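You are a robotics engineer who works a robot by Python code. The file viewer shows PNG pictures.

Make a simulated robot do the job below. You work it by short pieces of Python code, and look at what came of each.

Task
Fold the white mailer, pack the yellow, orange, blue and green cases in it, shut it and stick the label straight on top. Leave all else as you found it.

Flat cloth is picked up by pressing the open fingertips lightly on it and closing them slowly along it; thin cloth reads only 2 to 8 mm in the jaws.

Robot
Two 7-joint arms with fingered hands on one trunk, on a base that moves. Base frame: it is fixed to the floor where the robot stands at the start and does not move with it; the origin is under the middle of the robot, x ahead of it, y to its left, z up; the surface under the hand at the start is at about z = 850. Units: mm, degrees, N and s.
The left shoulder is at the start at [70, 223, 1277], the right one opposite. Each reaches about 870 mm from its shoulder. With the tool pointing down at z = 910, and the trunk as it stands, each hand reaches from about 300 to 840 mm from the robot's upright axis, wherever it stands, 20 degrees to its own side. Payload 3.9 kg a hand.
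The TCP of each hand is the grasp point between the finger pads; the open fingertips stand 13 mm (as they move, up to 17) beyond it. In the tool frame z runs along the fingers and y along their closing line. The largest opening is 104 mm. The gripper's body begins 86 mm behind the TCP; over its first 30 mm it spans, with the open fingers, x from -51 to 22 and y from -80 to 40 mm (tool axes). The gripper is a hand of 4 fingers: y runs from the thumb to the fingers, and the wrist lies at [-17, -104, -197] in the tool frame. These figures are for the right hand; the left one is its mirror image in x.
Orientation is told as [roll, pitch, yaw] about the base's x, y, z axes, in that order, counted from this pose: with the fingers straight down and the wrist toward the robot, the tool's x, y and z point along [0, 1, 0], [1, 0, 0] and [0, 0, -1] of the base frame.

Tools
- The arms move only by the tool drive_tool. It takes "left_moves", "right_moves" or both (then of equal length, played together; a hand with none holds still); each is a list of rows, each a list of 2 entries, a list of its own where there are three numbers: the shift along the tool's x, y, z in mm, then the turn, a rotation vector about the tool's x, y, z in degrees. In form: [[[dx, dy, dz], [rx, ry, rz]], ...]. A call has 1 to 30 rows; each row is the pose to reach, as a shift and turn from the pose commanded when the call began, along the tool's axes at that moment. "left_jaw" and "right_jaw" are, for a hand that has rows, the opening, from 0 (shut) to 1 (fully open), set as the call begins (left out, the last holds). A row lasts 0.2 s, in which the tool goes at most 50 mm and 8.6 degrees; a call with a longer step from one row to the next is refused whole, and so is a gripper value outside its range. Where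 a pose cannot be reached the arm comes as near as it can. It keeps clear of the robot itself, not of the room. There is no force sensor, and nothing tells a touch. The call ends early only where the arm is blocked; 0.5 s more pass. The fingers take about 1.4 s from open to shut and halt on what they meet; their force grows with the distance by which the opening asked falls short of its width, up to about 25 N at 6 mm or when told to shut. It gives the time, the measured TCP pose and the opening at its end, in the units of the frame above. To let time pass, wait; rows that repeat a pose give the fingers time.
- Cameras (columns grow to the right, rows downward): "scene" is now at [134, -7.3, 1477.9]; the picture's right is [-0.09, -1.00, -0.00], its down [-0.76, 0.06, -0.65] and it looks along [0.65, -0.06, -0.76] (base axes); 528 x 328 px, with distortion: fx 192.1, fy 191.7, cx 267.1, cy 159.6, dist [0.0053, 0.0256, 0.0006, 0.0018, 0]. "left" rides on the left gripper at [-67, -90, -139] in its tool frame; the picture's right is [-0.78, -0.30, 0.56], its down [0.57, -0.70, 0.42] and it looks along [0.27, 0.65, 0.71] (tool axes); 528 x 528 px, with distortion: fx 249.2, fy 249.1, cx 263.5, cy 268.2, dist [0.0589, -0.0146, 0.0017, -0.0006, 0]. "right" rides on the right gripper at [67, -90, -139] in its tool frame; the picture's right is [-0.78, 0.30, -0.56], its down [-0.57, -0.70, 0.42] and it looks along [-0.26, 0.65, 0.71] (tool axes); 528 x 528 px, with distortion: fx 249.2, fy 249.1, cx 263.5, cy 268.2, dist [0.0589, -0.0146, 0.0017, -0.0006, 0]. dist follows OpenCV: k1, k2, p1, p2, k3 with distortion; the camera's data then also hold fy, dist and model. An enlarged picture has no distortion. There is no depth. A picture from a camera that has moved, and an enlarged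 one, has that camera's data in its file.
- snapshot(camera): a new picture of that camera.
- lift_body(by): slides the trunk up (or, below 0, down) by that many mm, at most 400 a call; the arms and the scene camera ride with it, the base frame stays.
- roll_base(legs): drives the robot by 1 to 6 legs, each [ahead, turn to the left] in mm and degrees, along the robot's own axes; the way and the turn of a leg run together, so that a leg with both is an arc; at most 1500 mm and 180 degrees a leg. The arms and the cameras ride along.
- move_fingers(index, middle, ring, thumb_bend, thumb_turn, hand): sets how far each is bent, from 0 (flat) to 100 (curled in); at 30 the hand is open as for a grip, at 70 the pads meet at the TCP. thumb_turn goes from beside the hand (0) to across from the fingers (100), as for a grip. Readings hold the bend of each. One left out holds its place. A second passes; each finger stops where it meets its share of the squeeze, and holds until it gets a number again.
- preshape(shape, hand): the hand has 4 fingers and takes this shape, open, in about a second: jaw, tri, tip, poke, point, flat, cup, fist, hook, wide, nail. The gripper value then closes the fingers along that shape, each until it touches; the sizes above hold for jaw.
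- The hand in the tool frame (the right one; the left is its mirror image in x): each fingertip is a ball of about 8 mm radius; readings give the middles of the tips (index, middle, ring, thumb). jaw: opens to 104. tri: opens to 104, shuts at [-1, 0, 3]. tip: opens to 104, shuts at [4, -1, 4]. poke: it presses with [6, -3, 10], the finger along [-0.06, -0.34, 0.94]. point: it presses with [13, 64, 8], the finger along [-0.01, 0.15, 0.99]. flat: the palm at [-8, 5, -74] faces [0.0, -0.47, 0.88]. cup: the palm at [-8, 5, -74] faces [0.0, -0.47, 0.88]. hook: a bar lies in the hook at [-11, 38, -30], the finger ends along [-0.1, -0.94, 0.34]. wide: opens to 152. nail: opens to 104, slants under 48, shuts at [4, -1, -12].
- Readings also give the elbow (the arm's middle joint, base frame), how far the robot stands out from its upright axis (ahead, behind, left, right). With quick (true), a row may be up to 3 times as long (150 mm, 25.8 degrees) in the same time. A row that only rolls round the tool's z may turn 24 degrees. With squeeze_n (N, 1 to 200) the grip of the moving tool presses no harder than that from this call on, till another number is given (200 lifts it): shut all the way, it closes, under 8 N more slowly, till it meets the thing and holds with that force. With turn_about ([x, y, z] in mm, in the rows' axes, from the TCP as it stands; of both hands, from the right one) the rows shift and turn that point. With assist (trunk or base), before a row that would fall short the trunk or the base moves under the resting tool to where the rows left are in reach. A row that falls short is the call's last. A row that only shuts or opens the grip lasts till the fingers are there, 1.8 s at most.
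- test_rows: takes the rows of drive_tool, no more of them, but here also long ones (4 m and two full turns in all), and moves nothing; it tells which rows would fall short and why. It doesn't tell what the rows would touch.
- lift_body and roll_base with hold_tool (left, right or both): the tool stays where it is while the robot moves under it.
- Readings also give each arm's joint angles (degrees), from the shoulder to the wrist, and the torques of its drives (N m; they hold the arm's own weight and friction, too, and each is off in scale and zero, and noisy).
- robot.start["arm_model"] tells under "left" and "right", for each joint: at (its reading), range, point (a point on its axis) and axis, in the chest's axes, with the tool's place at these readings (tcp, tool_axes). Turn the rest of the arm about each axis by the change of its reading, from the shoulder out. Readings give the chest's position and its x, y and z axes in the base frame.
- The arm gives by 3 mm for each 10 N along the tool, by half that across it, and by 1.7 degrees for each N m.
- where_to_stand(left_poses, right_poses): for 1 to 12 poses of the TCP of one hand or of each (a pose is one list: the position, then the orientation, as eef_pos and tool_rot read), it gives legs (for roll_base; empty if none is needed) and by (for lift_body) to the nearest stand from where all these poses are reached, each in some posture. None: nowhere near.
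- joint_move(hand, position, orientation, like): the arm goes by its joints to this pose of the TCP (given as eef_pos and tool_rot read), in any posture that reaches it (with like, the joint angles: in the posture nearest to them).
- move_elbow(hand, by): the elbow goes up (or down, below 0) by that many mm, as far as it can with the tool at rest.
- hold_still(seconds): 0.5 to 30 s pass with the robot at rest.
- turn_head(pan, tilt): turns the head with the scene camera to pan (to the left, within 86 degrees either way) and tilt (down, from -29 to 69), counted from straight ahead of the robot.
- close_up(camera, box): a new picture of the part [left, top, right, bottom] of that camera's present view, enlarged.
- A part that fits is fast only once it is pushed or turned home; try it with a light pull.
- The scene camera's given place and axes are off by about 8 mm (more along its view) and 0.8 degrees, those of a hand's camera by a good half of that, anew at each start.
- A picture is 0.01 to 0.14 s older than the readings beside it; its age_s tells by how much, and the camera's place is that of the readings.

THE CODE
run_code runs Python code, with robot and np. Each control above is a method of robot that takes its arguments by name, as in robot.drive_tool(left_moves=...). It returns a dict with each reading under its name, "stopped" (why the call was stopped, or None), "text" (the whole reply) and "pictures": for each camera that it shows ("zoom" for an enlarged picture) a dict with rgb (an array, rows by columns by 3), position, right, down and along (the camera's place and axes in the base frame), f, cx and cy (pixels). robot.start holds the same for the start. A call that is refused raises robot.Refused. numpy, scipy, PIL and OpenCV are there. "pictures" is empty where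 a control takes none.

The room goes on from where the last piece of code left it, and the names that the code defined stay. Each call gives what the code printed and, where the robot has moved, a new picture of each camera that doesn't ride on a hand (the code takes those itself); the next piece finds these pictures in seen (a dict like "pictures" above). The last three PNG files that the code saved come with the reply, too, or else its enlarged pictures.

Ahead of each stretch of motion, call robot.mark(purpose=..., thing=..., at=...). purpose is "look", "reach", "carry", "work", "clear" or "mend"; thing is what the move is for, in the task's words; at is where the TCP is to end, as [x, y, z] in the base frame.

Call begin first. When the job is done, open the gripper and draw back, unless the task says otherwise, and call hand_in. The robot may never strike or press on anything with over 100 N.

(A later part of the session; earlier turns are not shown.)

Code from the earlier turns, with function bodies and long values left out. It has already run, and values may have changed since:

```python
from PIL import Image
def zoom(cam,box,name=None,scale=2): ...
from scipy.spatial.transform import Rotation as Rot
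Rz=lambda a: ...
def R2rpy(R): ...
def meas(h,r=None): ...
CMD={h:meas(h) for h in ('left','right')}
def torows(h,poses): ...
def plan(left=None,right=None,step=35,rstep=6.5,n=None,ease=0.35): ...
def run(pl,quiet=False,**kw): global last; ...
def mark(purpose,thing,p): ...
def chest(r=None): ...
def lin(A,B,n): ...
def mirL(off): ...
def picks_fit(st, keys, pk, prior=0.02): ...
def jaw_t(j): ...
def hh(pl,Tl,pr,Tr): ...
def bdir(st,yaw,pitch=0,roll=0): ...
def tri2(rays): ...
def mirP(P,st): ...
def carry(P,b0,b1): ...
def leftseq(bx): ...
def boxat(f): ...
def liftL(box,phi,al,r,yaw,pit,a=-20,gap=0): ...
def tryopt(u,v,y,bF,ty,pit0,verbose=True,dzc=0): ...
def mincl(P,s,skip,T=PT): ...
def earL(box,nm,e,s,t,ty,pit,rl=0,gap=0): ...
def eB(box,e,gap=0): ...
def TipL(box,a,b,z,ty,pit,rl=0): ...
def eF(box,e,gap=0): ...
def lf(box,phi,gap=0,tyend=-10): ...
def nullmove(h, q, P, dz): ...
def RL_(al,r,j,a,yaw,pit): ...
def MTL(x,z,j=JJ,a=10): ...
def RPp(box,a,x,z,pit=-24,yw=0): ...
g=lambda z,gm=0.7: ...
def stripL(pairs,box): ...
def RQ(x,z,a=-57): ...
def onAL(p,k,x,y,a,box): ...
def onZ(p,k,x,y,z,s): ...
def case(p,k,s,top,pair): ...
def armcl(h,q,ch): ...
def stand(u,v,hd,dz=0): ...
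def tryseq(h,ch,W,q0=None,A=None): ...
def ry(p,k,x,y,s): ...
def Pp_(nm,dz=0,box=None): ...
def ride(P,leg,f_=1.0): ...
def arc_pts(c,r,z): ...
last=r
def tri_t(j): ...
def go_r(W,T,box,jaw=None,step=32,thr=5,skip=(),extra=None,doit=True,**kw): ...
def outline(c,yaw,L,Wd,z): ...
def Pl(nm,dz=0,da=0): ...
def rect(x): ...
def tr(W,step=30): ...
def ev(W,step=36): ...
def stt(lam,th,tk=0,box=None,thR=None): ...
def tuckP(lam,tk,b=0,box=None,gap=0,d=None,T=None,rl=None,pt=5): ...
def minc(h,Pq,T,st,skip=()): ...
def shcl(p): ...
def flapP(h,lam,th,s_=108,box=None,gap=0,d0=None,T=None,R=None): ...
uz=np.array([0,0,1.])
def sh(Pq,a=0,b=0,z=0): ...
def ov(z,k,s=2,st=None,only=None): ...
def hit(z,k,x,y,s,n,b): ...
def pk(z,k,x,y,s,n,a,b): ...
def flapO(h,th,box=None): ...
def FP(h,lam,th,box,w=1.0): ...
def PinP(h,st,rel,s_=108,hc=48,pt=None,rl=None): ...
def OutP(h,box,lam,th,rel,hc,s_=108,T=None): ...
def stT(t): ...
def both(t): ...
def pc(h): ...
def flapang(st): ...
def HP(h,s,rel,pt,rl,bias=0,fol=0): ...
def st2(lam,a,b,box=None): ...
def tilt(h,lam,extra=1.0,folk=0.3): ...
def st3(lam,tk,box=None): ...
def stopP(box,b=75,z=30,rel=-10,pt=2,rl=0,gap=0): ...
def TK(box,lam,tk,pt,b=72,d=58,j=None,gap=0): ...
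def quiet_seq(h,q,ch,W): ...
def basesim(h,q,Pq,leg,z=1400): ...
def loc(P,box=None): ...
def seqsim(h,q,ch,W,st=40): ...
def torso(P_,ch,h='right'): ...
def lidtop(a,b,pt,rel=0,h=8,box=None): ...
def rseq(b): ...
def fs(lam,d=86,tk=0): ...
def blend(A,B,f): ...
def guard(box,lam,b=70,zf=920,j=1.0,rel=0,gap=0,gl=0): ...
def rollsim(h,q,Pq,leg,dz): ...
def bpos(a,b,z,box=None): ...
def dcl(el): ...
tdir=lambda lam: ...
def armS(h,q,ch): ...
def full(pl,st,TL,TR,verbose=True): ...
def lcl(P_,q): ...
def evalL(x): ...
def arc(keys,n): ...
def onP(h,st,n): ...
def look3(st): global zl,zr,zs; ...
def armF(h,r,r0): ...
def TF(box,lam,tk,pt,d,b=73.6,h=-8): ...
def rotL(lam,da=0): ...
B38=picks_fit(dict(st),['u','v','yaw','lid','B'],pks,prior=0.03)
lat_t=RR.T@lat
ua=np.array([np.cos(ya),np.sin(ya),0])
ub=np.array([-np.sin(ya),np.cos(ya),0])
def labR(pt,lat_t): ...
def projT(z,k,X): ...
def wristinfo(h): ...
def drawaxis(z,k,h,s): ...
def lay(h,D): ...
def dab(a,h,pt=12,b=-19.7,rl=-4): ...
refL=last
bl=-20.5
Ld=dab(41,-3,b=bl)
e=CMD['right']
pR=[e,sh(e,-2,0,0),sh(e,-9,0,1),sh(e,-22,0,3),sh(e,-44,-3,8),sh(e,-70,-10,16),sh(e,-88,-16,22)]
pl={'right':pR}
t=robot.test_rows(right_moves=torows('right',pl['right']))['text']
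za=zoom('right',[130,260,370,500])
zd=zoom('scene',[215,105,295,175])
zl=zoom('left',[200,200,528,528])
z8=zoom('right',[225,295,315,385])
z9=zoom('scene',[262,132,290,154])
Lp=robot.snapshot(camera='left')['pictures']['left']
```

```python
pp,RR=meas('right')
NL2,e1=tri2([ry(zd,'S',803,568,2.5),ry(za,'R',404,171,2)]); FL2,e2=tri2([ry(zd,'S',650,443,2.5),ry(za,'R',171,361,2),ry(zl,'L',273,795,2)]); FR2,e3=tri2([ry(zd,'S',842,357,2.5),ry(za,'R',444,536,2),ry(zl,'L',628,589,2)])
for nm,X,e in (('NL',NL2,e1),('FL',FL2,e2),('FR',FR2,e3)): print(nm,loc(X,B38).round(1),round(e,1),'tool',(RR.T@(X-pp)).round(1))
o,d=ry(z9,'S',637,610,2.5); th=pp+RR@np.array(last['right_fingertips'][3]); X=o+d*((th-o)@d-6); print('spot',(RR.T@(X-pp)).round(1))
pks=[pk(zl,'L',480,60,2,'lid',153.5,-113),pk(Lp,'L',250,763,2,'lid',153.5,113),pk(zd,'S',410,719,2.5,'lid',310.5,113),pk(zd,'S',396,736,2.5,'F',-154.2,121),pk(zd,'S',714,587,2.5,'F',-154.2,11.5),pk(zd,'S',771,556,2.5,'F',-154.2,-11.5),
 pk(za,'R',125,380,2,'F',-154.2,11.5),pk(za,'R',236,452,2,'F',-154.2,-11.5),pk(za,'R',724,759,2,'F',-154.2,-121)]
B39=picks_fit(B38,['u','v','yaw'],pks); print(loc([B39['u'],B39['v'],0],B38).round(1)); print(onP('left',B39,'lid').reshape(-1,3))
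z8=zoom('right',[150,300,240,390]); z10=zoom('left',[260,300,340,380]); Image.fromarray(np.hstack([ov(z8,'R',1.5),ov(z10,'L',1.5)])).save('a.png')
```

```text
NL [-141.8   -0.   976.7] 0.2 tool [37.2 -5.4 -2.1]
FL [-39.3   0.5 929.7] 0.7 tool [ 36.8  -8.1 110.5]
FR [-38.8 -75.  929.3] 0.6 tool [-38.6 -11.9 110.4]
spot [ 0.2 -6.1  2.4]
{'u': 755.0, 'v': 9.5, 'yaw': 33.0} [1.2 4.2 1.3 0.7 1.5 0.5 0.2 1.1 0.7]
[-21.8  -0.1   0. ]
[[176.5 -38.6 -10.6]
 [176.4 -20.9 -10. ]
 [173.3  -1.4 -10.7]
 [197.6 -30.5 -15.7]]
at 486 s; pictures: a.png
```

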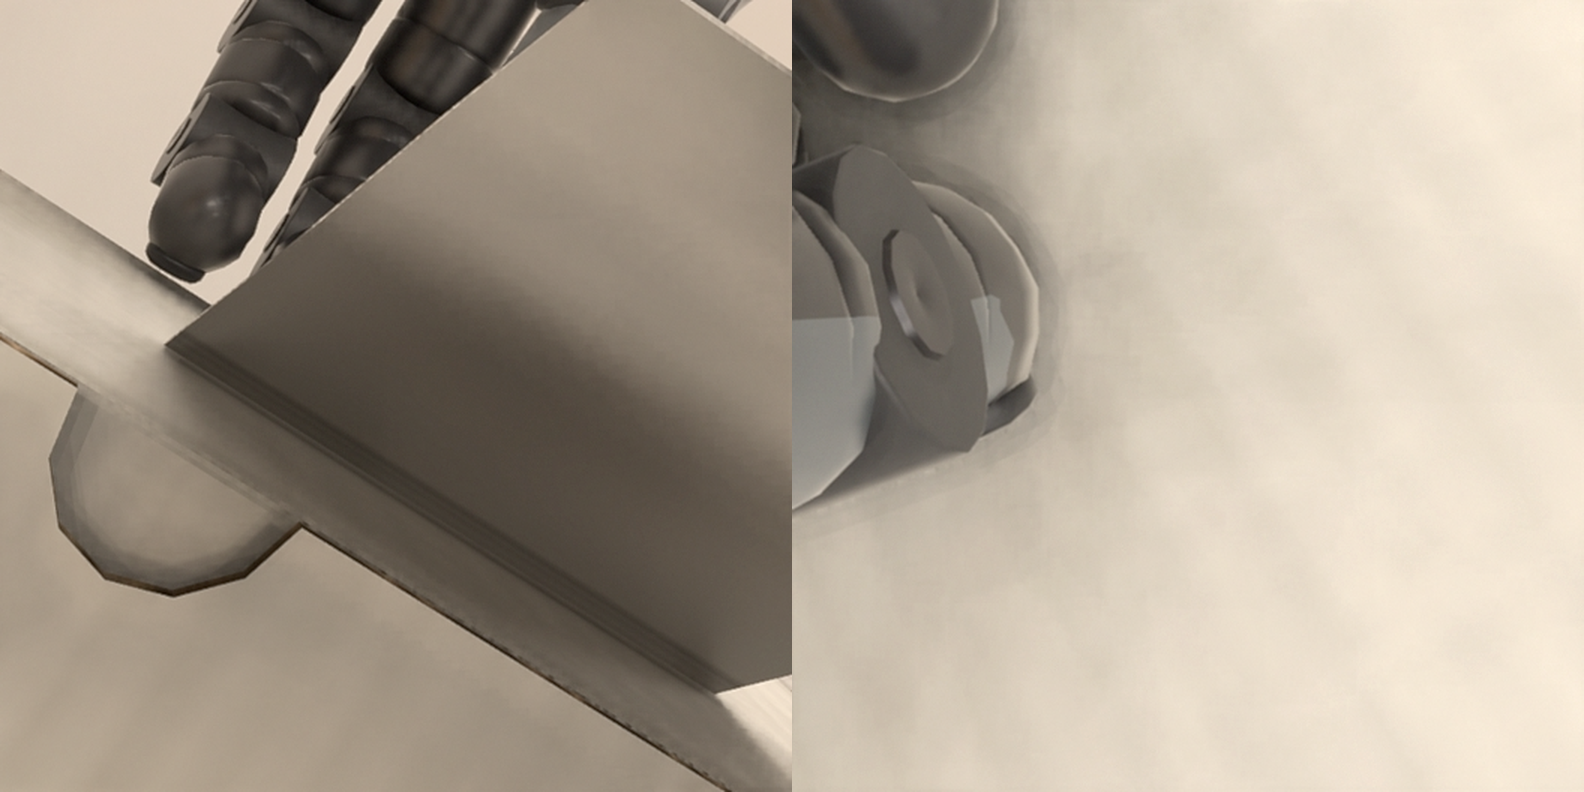

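```python
ZL=929.3; refL2=last
lat2=(FL2-FR2)/np.linalg.norm(FL2-FR2); lat_t2=RR.T@lat2; print(lat_t2.round(3),lat_t.round(3))
TRf=np.array(last['right_fingertips']); JL2=0.2
def pad(a,h,b=-20,rel=-72,pt=0,rl=-3,box=None):
    box=box or B39; R=bdir(box,rel,pt,rl); return (bpos(a,b,ZL+9+h,box)-R@np.array([6,0,3.8]),R)
lt=(lat_t+lat_t2)/2; lt/=np.linalg.norm(lt)
Rh=labR(-74,lt); hov=(bpos(57.5,-20,ZL+12,B39)-Rh@np.array([-1,-45,102.]),Rh); print(loc(hov[0],B39).round(1),loc(CMD['right'][0],B39).round(1))
Lh=pad(62,52,rel=-66,pt=4)
pR=plan(right=[(CMD['right'][0]+[0,0,24],blend(CMD['right'],hov,.6)[1]),(blend(CMD['right'],hov,.45)[0]+[0,0,20],Rh),hov],step=16,rstep=4)['right']
pL=plan(left=[sh(CMD['left'],3,0,24),Lh],step=25,rstep=7.3,ease=.2)['left']; n=max(len(pL),len(pR)); print(len(pL),len(pR))
pl={'left':pL+[Lh]*(n-len(pL)),'right':pR+[hov]*(n-len(pR))}
full(pl,B39,jaw_t(JL2),TRf)
# final poses for the press
Rf=labR(-55,lt); fin=(bpos(-19,-20,ZL,B39)-Rf@np.array([-1,-13.9,35.]),Rf); print('fin',loc(fin[0],B39).round(1))
for a in (18,22,26): print(a,hh(pad(a,0),jaw_t(JL2),fin,tri_t(.3)),loc(np.array([pad(a,0)[0]+pad(a,0)[1]@(t*[-1,1,1]) for t in jaw_t(JL2)]),B39).round().tolist())
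print(seqsim('left',np.array(last['left_joint angles']),chest(),[Lh,pad(22,0),pad(-25,0)]))
```

```text
[0.999 0.05  0.001] [0.999 0.043 0.022]
[ -28.2  -18.1 1012.6] [-112.9  -36.9  984. ]
11 9
 0 LR arm-mid1:114 | l lid:mid3:15 tb92 q[47, 12, -36, 68, 16, -86, 69] e0 | r F:th3:54 tb72 q[30, 51, -73, 92, -102, -51, 153] e0 door189
 1 LR cam-mid2:114 | l lid:mid3:23 tb99 q[46, 13, -36, 70, 17, -85, 65] e0 | r F:th3:62 tb74 q[30, 51, -73, 93, -103, -52, 153] e0 door183
 2 LR cam-mid2:105 | l lid:mid3:29 tb105 q[46, 15, -36, 73, 19, -83, 59] e0 | r F:th3:64 tb72 q[31, 50, -73, 92, -103, -53, 154] e0 door175
 3 LR cam-mid1:90 | l lid:mid3:34 tb111 q[45, 17, -35, 75, 21, -81, 53] e0 | r F:th3:63 tb68 q[32, 47, -73, 90, -103, -53, 154] e0 door167
 4 LR cam-mid1:77 | l lid:mid3:39 tb116 q[45, 18, -35, 77, 24, -79, 46] e0 | r F:th2:61 tb61 q[34, 44, -72, 86, -104, -53, 155] e0 door159
 5 LR cam-mid1:70 | l lid:mid3:43 tb119 q[45, 20, -35, 78, 27, -77, 39] e0 | r F:th2:57 tb59 q[35, 42, -72, 84, -103, -52, 155] e0 door153
 6 LR th2-idx3:63 | l lid:mid3:46 tb123 q[45, 21, -34, 79, 31, -75, 32] e0 | r F:th2:56 tb57 q[36, 40, -72, 81, -103, -52, 155] e0 door147
 7 LR th2-idx3:53 | l lid:mid3:48 tb125 q[45, 22, -34, 80, 35, -74, 24] e0 | r lid:th2:55 tb55 q[37, 38, -72, 79, -103, -52, 156] e0 door142
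 8 LR th2-idx3:46 | l lid:mid3:50 tb126 q[45, 23, -34, 80, 39, -72, 17] e0 | r lid:th2:53 tb52 q[38, 36, -73, 76, -103, -52, 156] e0 door139
 9 LR th2-idx3:47 | l lid:mid3:51 tb127 q[45, 24, -34, 80, 43, -71, 11] e0 | r lid:th2:53 tb52 q[38, 36, -73, 76, -103, -52, 156] e0 door137
10 LR th2-idx3:49 | l lid:mid3:51 tb128 q[45, 25, -33, 79, 46, -70, 4] e0 | r lid:th2:53 tb52 q[38, 36, -73, 76, -103, -52, 156] e0 door135
fin [-39.7 -18.8 960.7]
18 th2-idx3:11 [[10.0, -42.0, 939.0], [28.0, -36.0, 937.0], [48.0, -30.0, 941.0], [7.0, -4.0, 939.0]]
22 th2-idx3:15 [[14.0, -42.0, 939.0], [32.0, -36.0, 937.0], [52.0, -30.0, 941.0], [11.0, -4.0, 939.0]]
26 th2-idx3:18 [[18.0, -42.0, 939.0], [36.0, -36.0, 937.0], [56.0, -30.0, 941.0], [15.0, -4.0, 939.0]]
[(array([ 45.80973929,  25.78253204, -34.44014625,  79.38651814,  47.21027544, -69.89022206,   4.83680713]), array([ 434.08214205,  228.32181944, 1140.04189411]), np.float64(1.6851283898600238e-06)), (array([ 36.9972098 ,  25.86185217, -36.48669431,  85.39060007,  45.56749806, -62.37296514,   0.36351729]), array([ 400.16969753,  236.70108533, 1106.74133534]), np.float64(1.3806832950750277e-06)), (array([ 32.13022732,  25.97153451, -38.45373282,  94.61487983,  39.91512545, -64.4577246 ,   6.6341669 ]), array([ 379.0495507 ,  240.58033624, 1090.44432188]), np.float64(2.915712092929142e-07))]
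at 486 s; pictures: none, as the robot has not moved
```

```python
t=robot.test_rows(left_moves=torows('left',pl['left']),right_moves=torows('right',pl['right']))['text']; print(t[:30])
if t.startswith('every'):
    mark('mend','label',hov[0]); run(pl,left_jaw=JL2)
    print(last['right_fingertips'],last['left_fingertips'])
    za=zoom('right',[130,260,370,500]); zd=zoom('scene',[215,110,295,180]); Lp=robot.snapshot(camera='left')['pictures']['left']
    Image.fromarray(ov(za,'R',2)).save('a.png'); Image.fromarray(ov(zd,'S',2.5)).save('b.png'); Image.fromarray(ov(Lp,'L',2)).save('c.png')
```

```text
every row is in reach
left fin
t=489.5 stopped=None
 left: p=[814.6  19.8 992.5] rpy=[ -2.8   4.1 -32.8] w=19.8 jaw bend=[62.0, 62.0, 62.0, 63.0, 100.0] q=[ 46  26 -35  80  47 -70   5] el=[ 435.  226. 1139.]
 right: p=[ 740.4  -21.8 1010.8] rpy=[ -8.8 -73.4  42.7] w=14.1 tri bend=[65.0, 65.0, 95.0, 64.0, 100.0] q=[  38   36  -72   77 -104  -51  156] el=[ 415. -425. 1115.]
 base=[138.3 -82.1] hd=2.4 chest z=1300.4
 dev left [-0.4 -1.7 -1.9] [ 0.2 -0.   0.2]
 dev right [-0.8 -0.8 -1.8] [-0.3  0.2 -0.1]
[[7.5, 13.8, 3.6], [-11.1, 13.7, 4.0], [-30.2, -7.6, -54.2], [-0.3, -16.9, 2.6]] [[-8.2, 17.9, 2.9], [11.3, 19.5, 4.4], [31.3, 19.0, 1.3], [0.3, -18.5, 3.4]]
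at 490 s; pictures: scene, a.png, b.png, c.png
```

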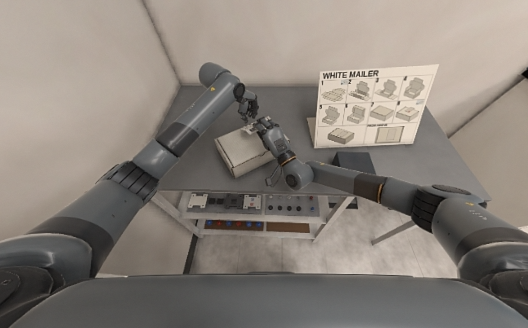

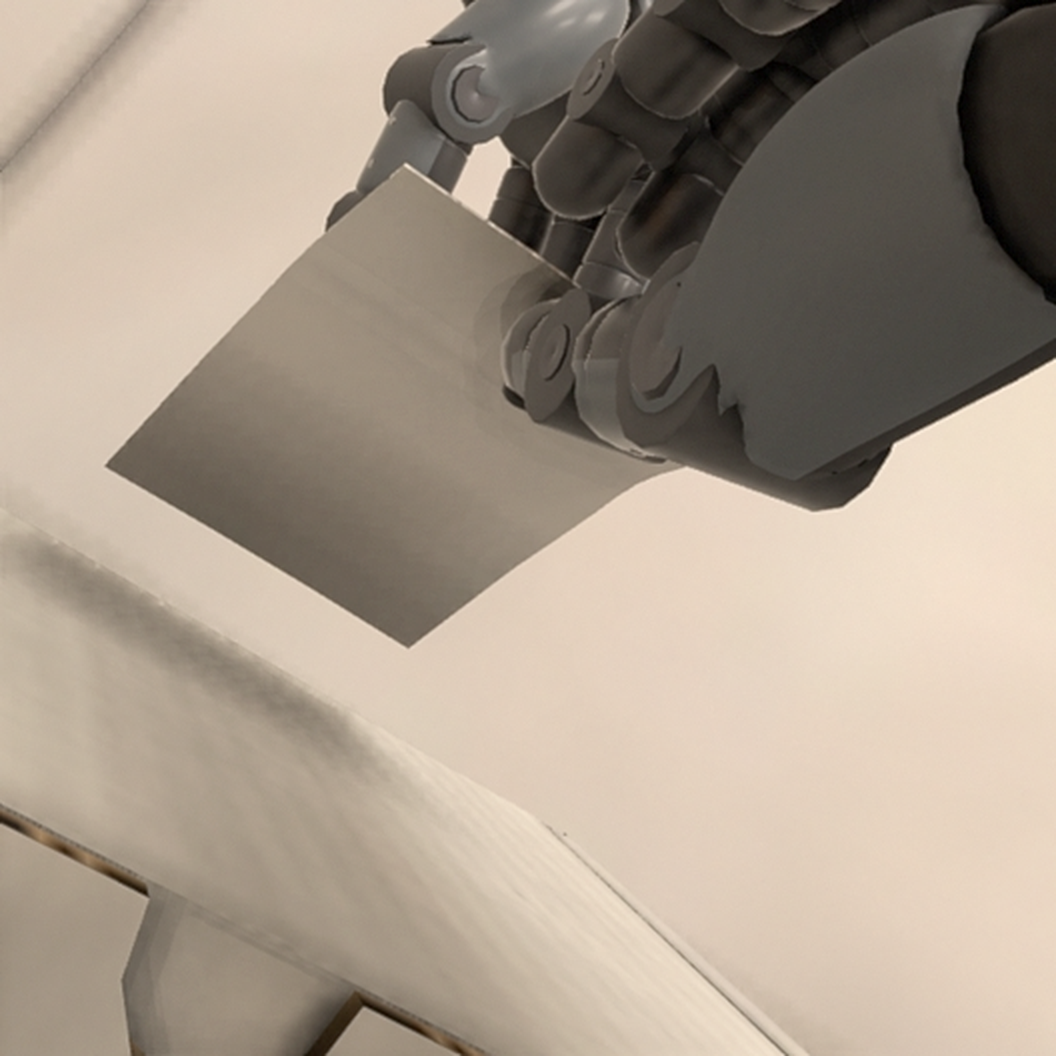

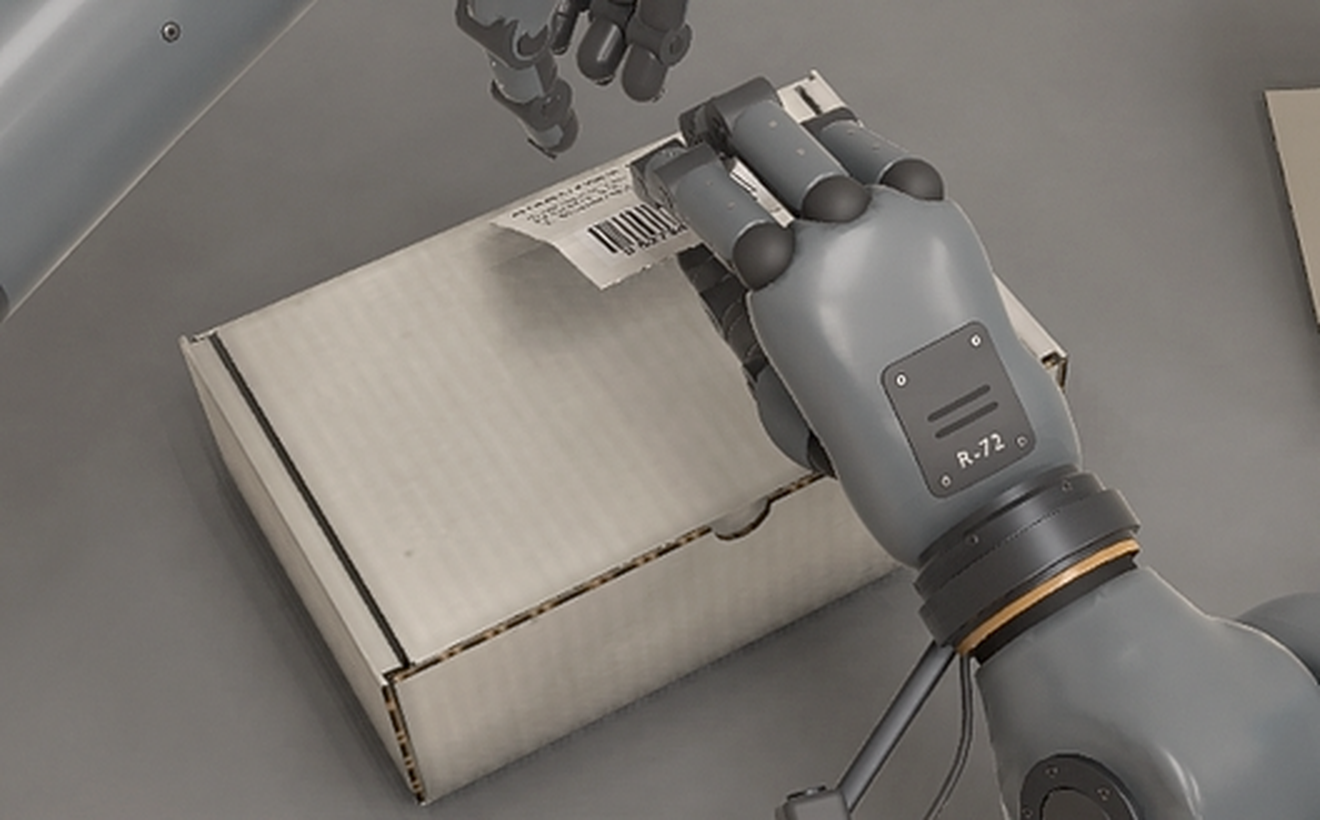

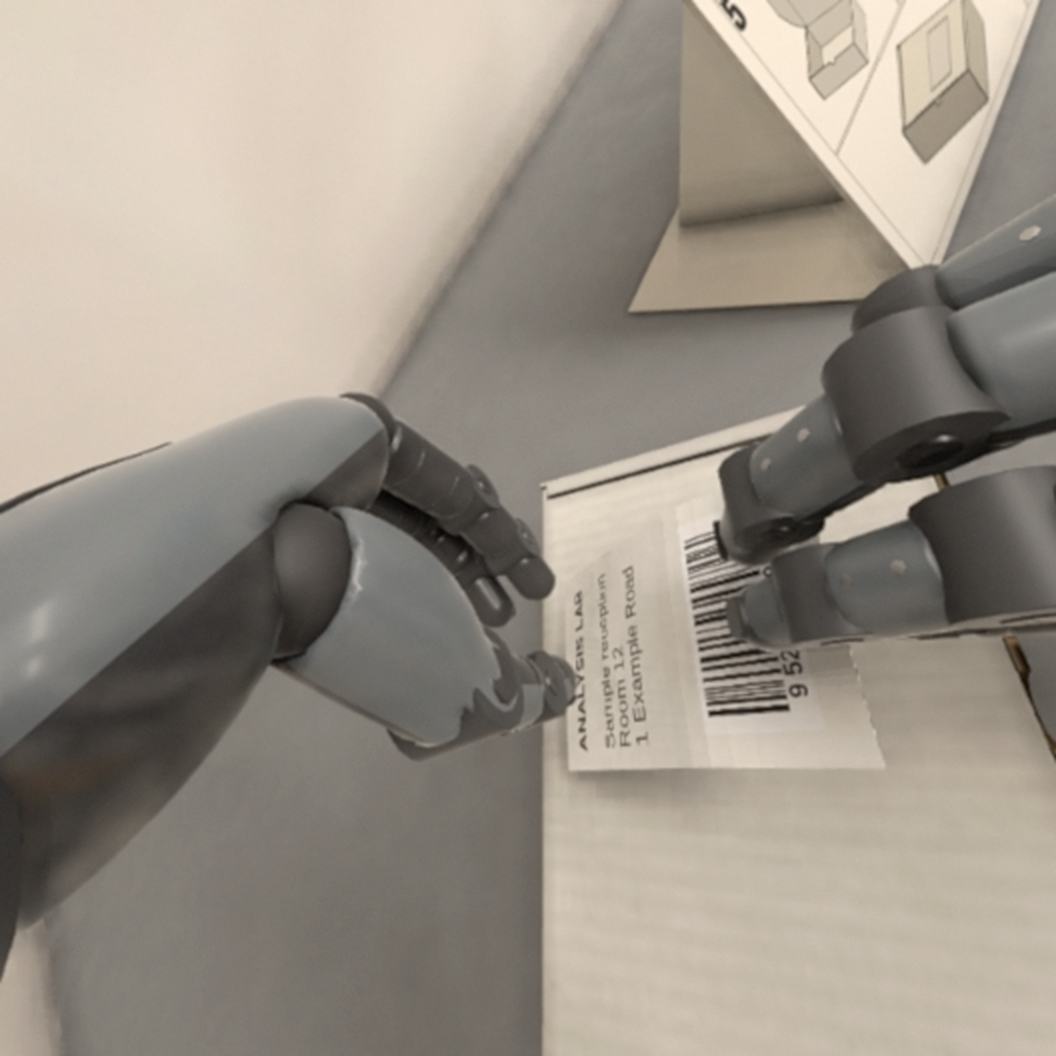

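```python
pp,RR=meas('right'); zl=zoom('left',[265,255,455,445]); Image.fromarray(ov(zl,'L',2)).save('c.png')
P_={'NL':tri2([ry(zd,'S',601,289,2.5),ry(za,'R',406,164,2),ry(Lp,'L',885,767,2)]),'FL':tri2([ry(zd,'S',490,224,2.5),ry(za,'R',105,465,2),ry(Lp,'L',569,769,2)]),'FR':tri2([ry(za,'R',409,648,2),ry(Lp,'L',568,582,2)])}
for k,(X,e) in P_.items(): print(k,loc(X,B39).round(1),round(e,1),'tool',(RR.T@(X-pp)).round(1))
edgeR=[(406,164),(350,213),(296,259),(276,280),(190,373),(105,465)]
for b in [(575,265),(558,249),(548,242),(520,232)]:
    o,d=ry(zd,'S',*b,2.5); best=(1e9,)
    for i in range(len(edgeR)-1):
        for f in np.linspace(0,1,30):
            X,e=tri2([(o,d),ry(za,'R',*(np.array(edgeR[i])*(1-f)+np.array(edgeR[i+1])*f),2)])
            if e<best[0]: best=(e,X)
    print(b,loc(best[1],B39).round(1),(RR.T@(best[1]-pp)).round(1))
print('lid left edge (S)',[loc(onZ(zd,'S',x,y,ZL,2.5),B39).round(1).tolist() for x,y in [(217,334),(409,662)]],'back',[loc(onZ(zd,'S',x,y,ZL,2.5),B39).round(1).tolist() for x,y in [(219,327),(480,216),(797,84)]],'L back',[loc(onZ(Lp,'L',x,y,ZL,2),B39).round(1).tolist() for x,y in [(543,500),(543,800),(542,1050)]])
```

```text
NL [ -34.1   19.5 1005.1] 0.5 tool [38.1 -5.  -2.7]
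FL [ 63.4  18.8 946.6] 0.9 tool [ 37.8 -33.6 107.3]
FR [ 62.7 -56.8 947.1] 0.3 tool [-37.7 -37.  105.9]
(575, 265) [-15.8  19.8 998.7] [38.2 -6.  16.6]
(558, 249) [ -3.2  19.8 994.4] [38.2 -6.6 30. ]
(548, 242) [  4.2  20.  991. ] [38.3 -7.7 38. ]
(520, 232) [ 29.2  19.8 973.2] [ 38.4 -17.7  67. ]
lid left edge (S) [[81.2, 116.0, 929.3], [-75.6, 115.8, 929.3]] back [[83.8, 114.2, 929.3], [84.5, 14.3, 929.3], [84.0, -116.6, 929.3]] L back [[85.6, -115.7, 929.3], [84.4, 29.4, 929.3], [84.3, 102.6, 929.3]]
at 490 s; pictures: c.png
```

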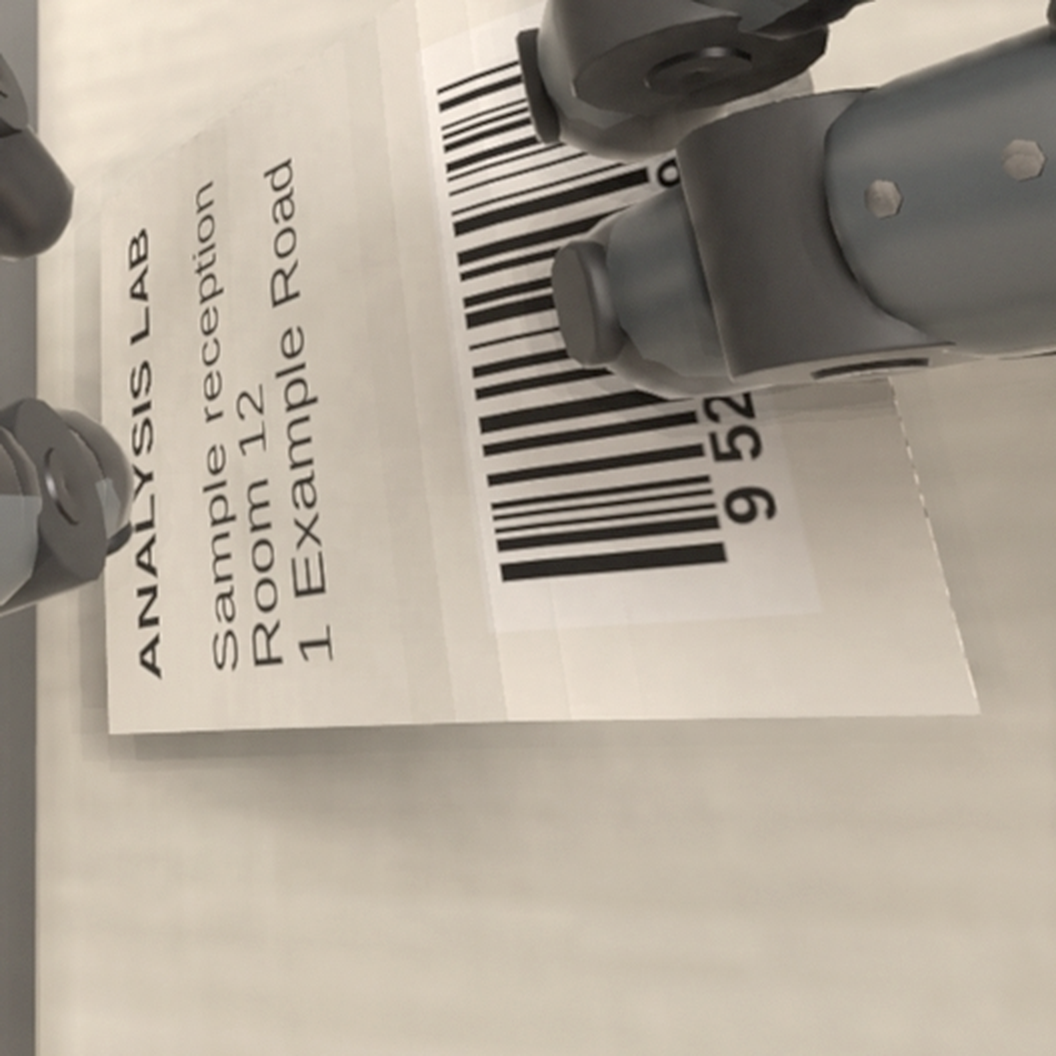

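```python
off=CMD['right'][0]-pp; hinge_t=np.array([0.3,-8.7,35.3])
Rc0=Rz(0.55)@Rot.from_rotvec(ua*np.radians(0.3)).as_matrix()@CMD['right'][1]
def pitchR(dp): return Rot.from_rotvec(ub*np.radians(dp)).as_matrix()@Rc0
N0=pp+RR@hinge_t; fe=(P_['FL'][0]+P_['FR'][0])/2; v_=N0-fe; print('hinge from far edge',(v_@ua).round(1),v_[2].round(1),np.degrees(np.arctan2(v_[2],-v_@ua)).round(1),np.linalg.norm(v_).round(1))
FE=bpos(58.8,-20,ZL+0.3,B39)
def lay2(phi,dp,h=0,D=76):
    R=pitchR(dp); return (FE+D*(-np.cos(np.radians(phi))*ua+np.sin(np.radians(phi))*uz)+h*uz-R@hinge_t+off,R)
pR=[lay2(37,1,10,75.5),lay2(38,3,2,75.5),lay2(34,6,0,75.6),lay2(27,10,0,75.6),lay2(19,15,0,75.7),lay2(11,20),lay2(5,24),lay2(1.2,26,0,76.2)]
print([loc(p[0],B39).round().tolist() for p in pR],R2rpy(pR[-1][1]).round(1))
Lh2=pad(30,26); pL=[CMD['left']]*3+lin(CMD['left'],Lh2,5)
pl={'left':pL,'right':pR}; TLf=mirL(np.array(last['left_fingertips'])); full(pl,B39,TLf,TRf)
for a in (20,24,28): print(a,hh(pad(a,0),TLf,pR[-1],tri_t(.3)))
t=robot.test_rows(left_moves=torows('left',pl['left']),right_moves=torows('right',pl['right']))['text']; print(t[:30])
```

```text
hinge from far edge -60.9 45.6 36.8 76.1
[[-32.0, -20.0, 1005.0], [-30.0, -20.0, 1000.0], [-32.0, -20.0, 995.0], [-35.0, -20.0, 989.0], [-37.0, -20.0, 982.0], [-38.0, -20.0, 974.0], [-37.0, -20.0, 967.0], [-37.0, -20.0, 963.0]] [ -1.5 -48.   36.8]
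 0 LR th2-idx3:53 | l lid:mid3:51 tb128 q[46, 26, -34, 79, 47, -70, 5] e0 | r lid:th2:46 tb49 q[38, 37, -72, 76, -104, -51, 158] e0 door134
 1 LR th2-idx3:52 | l lid:mid3:51 tb128 q[46, 26, -34, 79, 47, -70, 5] e0 | r lid:th2:41 tb51 q[38, 37, -73, 77, -103, -49, 157] e0 door134
 2 LR th2-idx3:54 | l lid:mid3:51 tb128 q[46, 26, -34, 79, 47, -70, 5] e0 | r lid:th2:38 tb58 q[38, 38, -72, 79, -101, -46, 155] e0 door134
 3 LR th2-idx3:51 | l lid:mid3:46 tb123 q[45, 26, -34, 81, 47, -69, 4] e0 | r lid:th2:34 tb67 q[37, 40, -72, 81, -97, -42, 152] e0 door128
 4 LR th2-idx3:47 | l lid:mid3:42 tb118 q[43, 26, -34, 82, 47, -68, 3] e0 | r lid:th3:29 tb79 q[36, 41, -71, 84, -92, -37, 147] e0 door123
 5 LR th2-idx3:42 | l lid:mid3:37 tb113 q[42, 26, -35, 84, 47, -67, 2] e0 | r lid:th3:21 tb91 q[35, 41, -70, 85, -86, -32, 141] e0 door118
 6 LR th3-idx3:35 | l lid:mid3:32 tb108 q[40, 26, -35, 85, 47, -66, 1] e0 | r lid:th3:16 tb92 q[35, 41, -69, 86, -80, -28, 135] e0 door113
 7 LR th3-idx3:28 | l lid:mid3:27 tb103 q[39, 27, -35, 86, 47, -65, 0] e0 | r lid:th3:12 tb88 q[34, 40, -68, 87, -76, -27, 131] e0 door108
20 th2-idx3:9
24 th2-idx3:13
28 th2-idx3:16
every row is in reach
left fin
at 490 s; pictures: scene
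```

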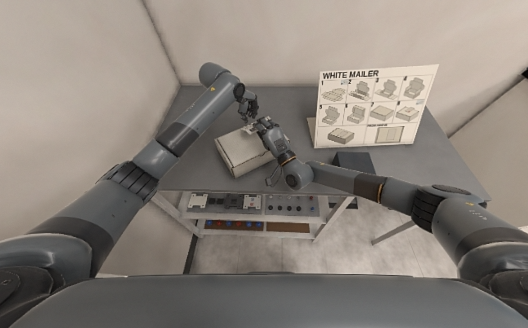

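```python
mark('mend','label',pR[-1][0]); run(pl); refL=last
def lk():
    global za,zd,zl
    za=zoom('right',[130,260,370,500]); zd=zoom('scene',[230,115,290,165]); zl=zoom('left',[250,220,510,480])
    Image.fromarray(ov(za,'R',2)).save('a.png'); Image.fromarray(ov(zd,'S',2.5)).save('b.png'); Image.fromarray(ov(zl,'L',2)).save('c.png')
lk()
```

```text
t=492.0 stopped=None
 left: p=[787.1   4.7 966.6] rpy=[ -3.2   0.2 -39.2] w=19.8 jaw bend=[62.0, 62.0, 62.0, 63.0, 100.0] q=[ 39  27 -35  86  48 -65   0] el=[ 409.  237. 1115.]
 right: p=[733.4 -28.8 962.3] rpy=[ -1.8 -47.9  37.1] w=13.0 tri bend=[65.0, 65.0, 95.0, 65.0, 100.0] q=[ 34  41 -68  87 -77 -26 131] el=[ 399. -449. 1117.]
 base=[138.4 -82.1] hd=2.4 chest z=1300.4
 dev left [-0.3  0.2 -1.8] [-0.   0.3 -0.2]
 dev right [-2.  -1.1 -0.8] [-0.2 -0.   0.1]
at 492 s; pictures: scene, a.png, b.png, c.png
```

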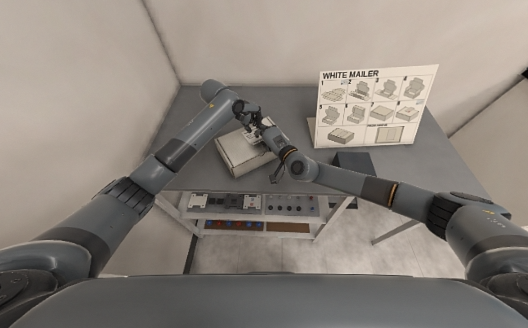

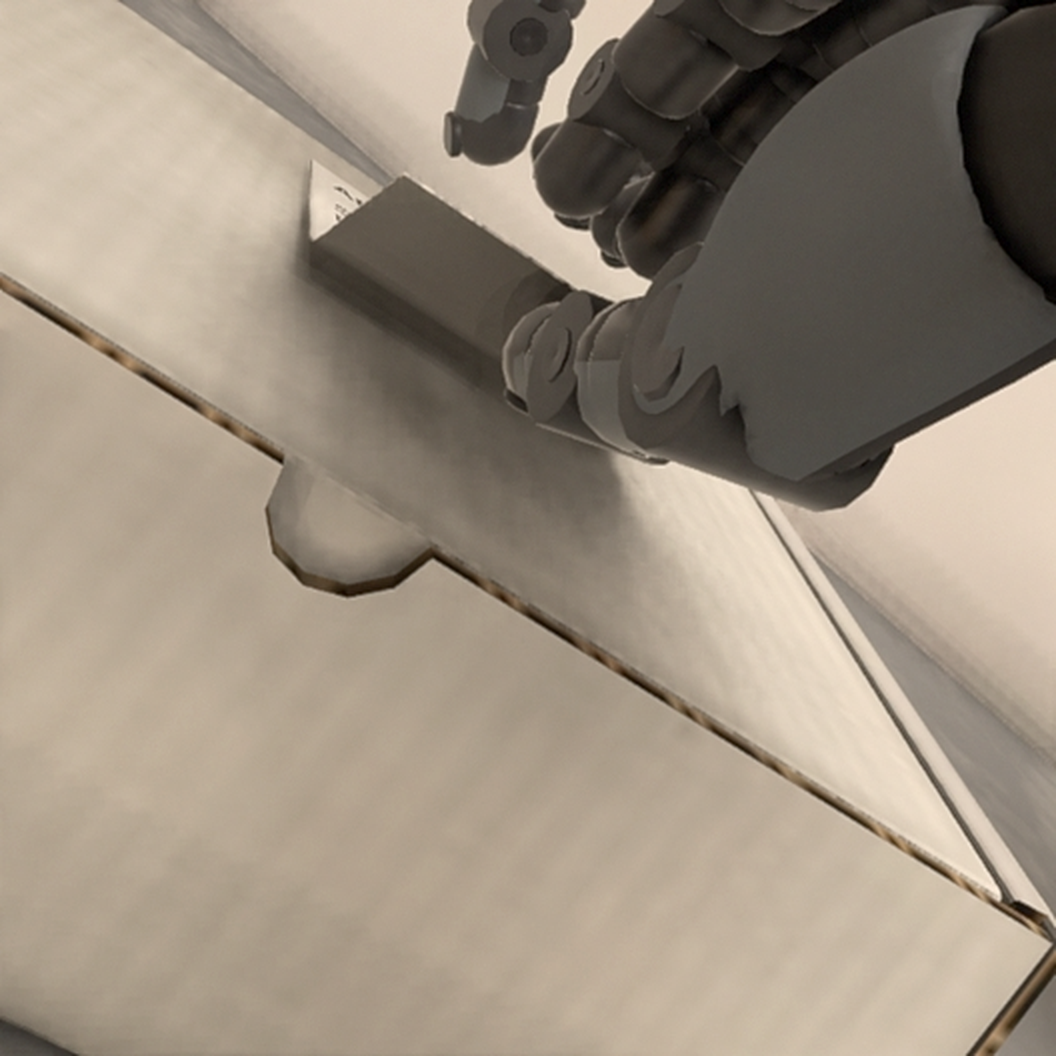

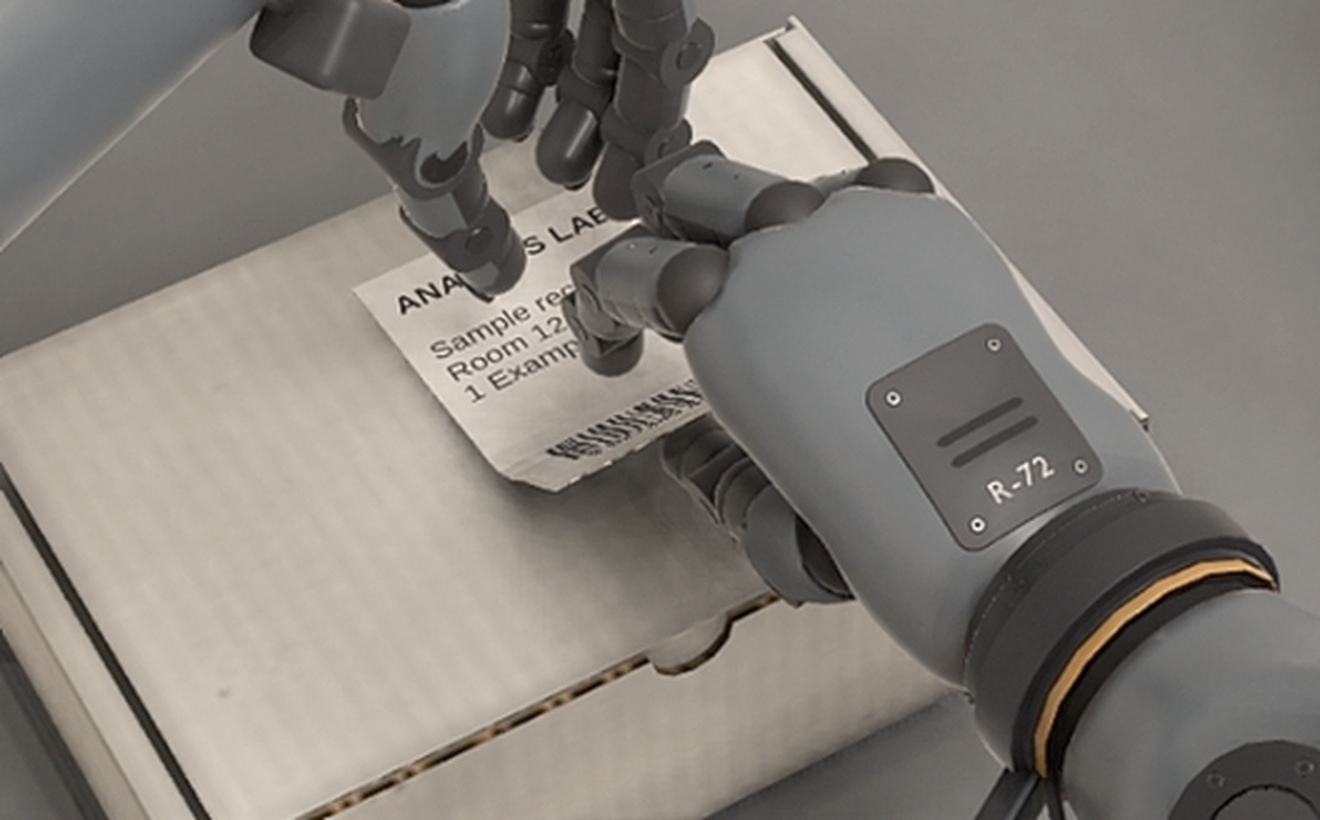

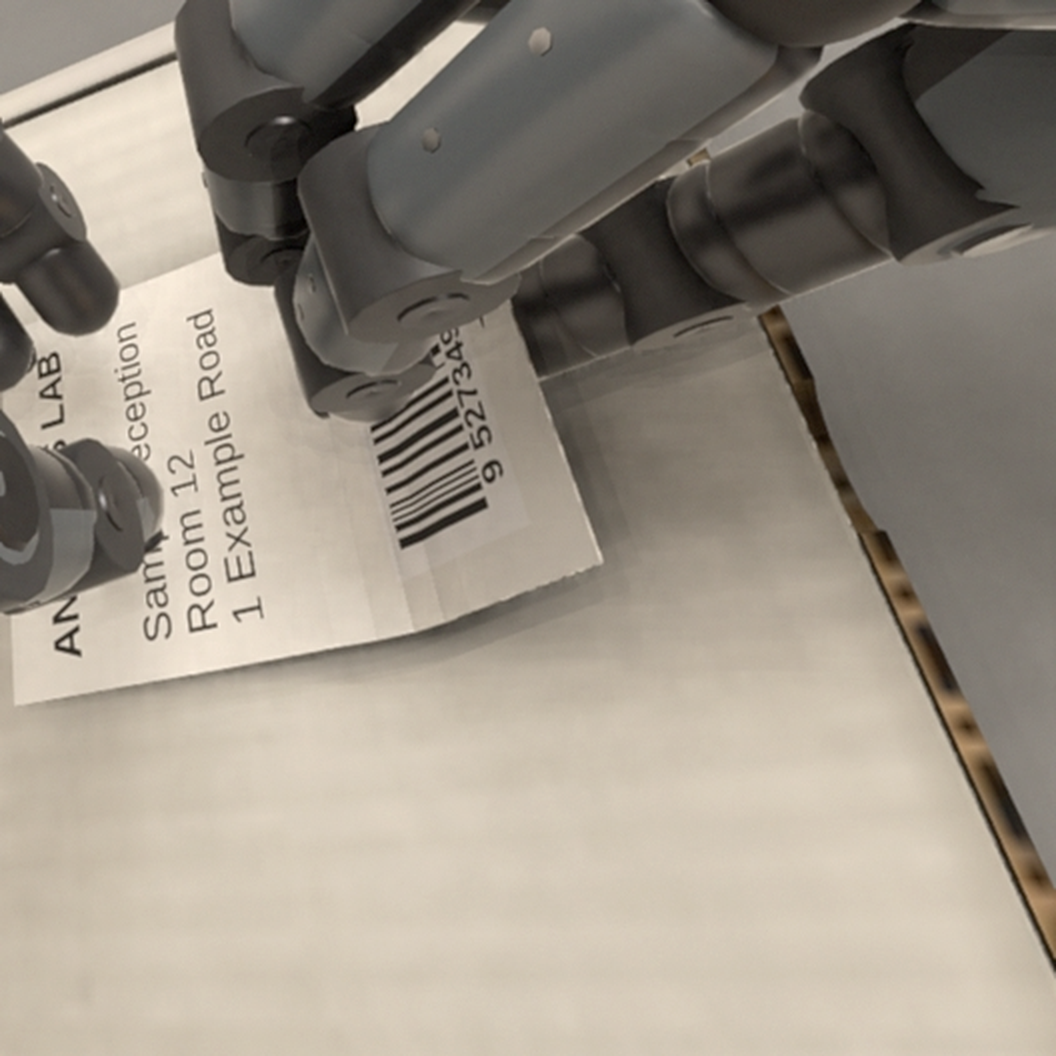

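```python
for nm,l,r_,s in [('FL',(15,705),(312,158),(353,289)),('H',(416,632),(310,241),(500,474)),('NL',(603,563),(404,174),(556,492))]:
    X,e=tri2([ry(zl,'L',*l,2),ry(za,'R',*r_,2),ry(zd,'S',*s,2.5)]); print(nm,loc(X,B39).round(1),round(e,1))
print('far edge S',[loc(onZ(zd,'S',x,y,ZL+.5,2.5),B39).round(1).tolist() for x,y in [(353,289),(420,259),(585,190)]])
print('lid back S',[loc(onZ(zd,'S',x,y,ZL,2.5),B39).round(1).tolist() for x,y in [(2,354),(385,195),(765,38)]],'F',[loc(onZ(zd,'S',x,y,ZL,2.5),B39).round(1).tolist() for x,y in [(310,815),(648,657)]])
print(onP('left',B39,'lid').reshape(-1,3))
```

```text
FL [ 58.3  19.4 930.1] 0.6
H [-17.4  17.  934.4] 0.5
NL [-47.4  16.  958.4] 0.5
far edge S [[58.6, 18.7, 929.8], [59.0, -0.3, 929.8], [58.5, -47.3, 929.8]]
lid back S [[84.7, 102.3, 929.3], [84.1, -2.9, 929.3], [83.3, -115.1, 929.3]] F [[-78.3, 96.3, 929.3], [-79.1, 11.1, 929.3]]
[[214.1 -40.6 -36.2]
 [195.4 -36.2 -33.6]
 [176.6 -29.7 -35.6]
 [217.1  -3.8 -35.4]]
at 492 s; pictures: none, as the robot has not moved
```

```python
z1=zoom('left',[245,330,405,410]); z2=zoom('scene',[238,124,262,150])
Image.fromarray(ov(z1,'L',2.5)).save('a.png'); Image.fromarray(ov(z2,'S',2.5)).save('b.png')
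```

```text
at 492 s; pictures: a.png, b.png
```

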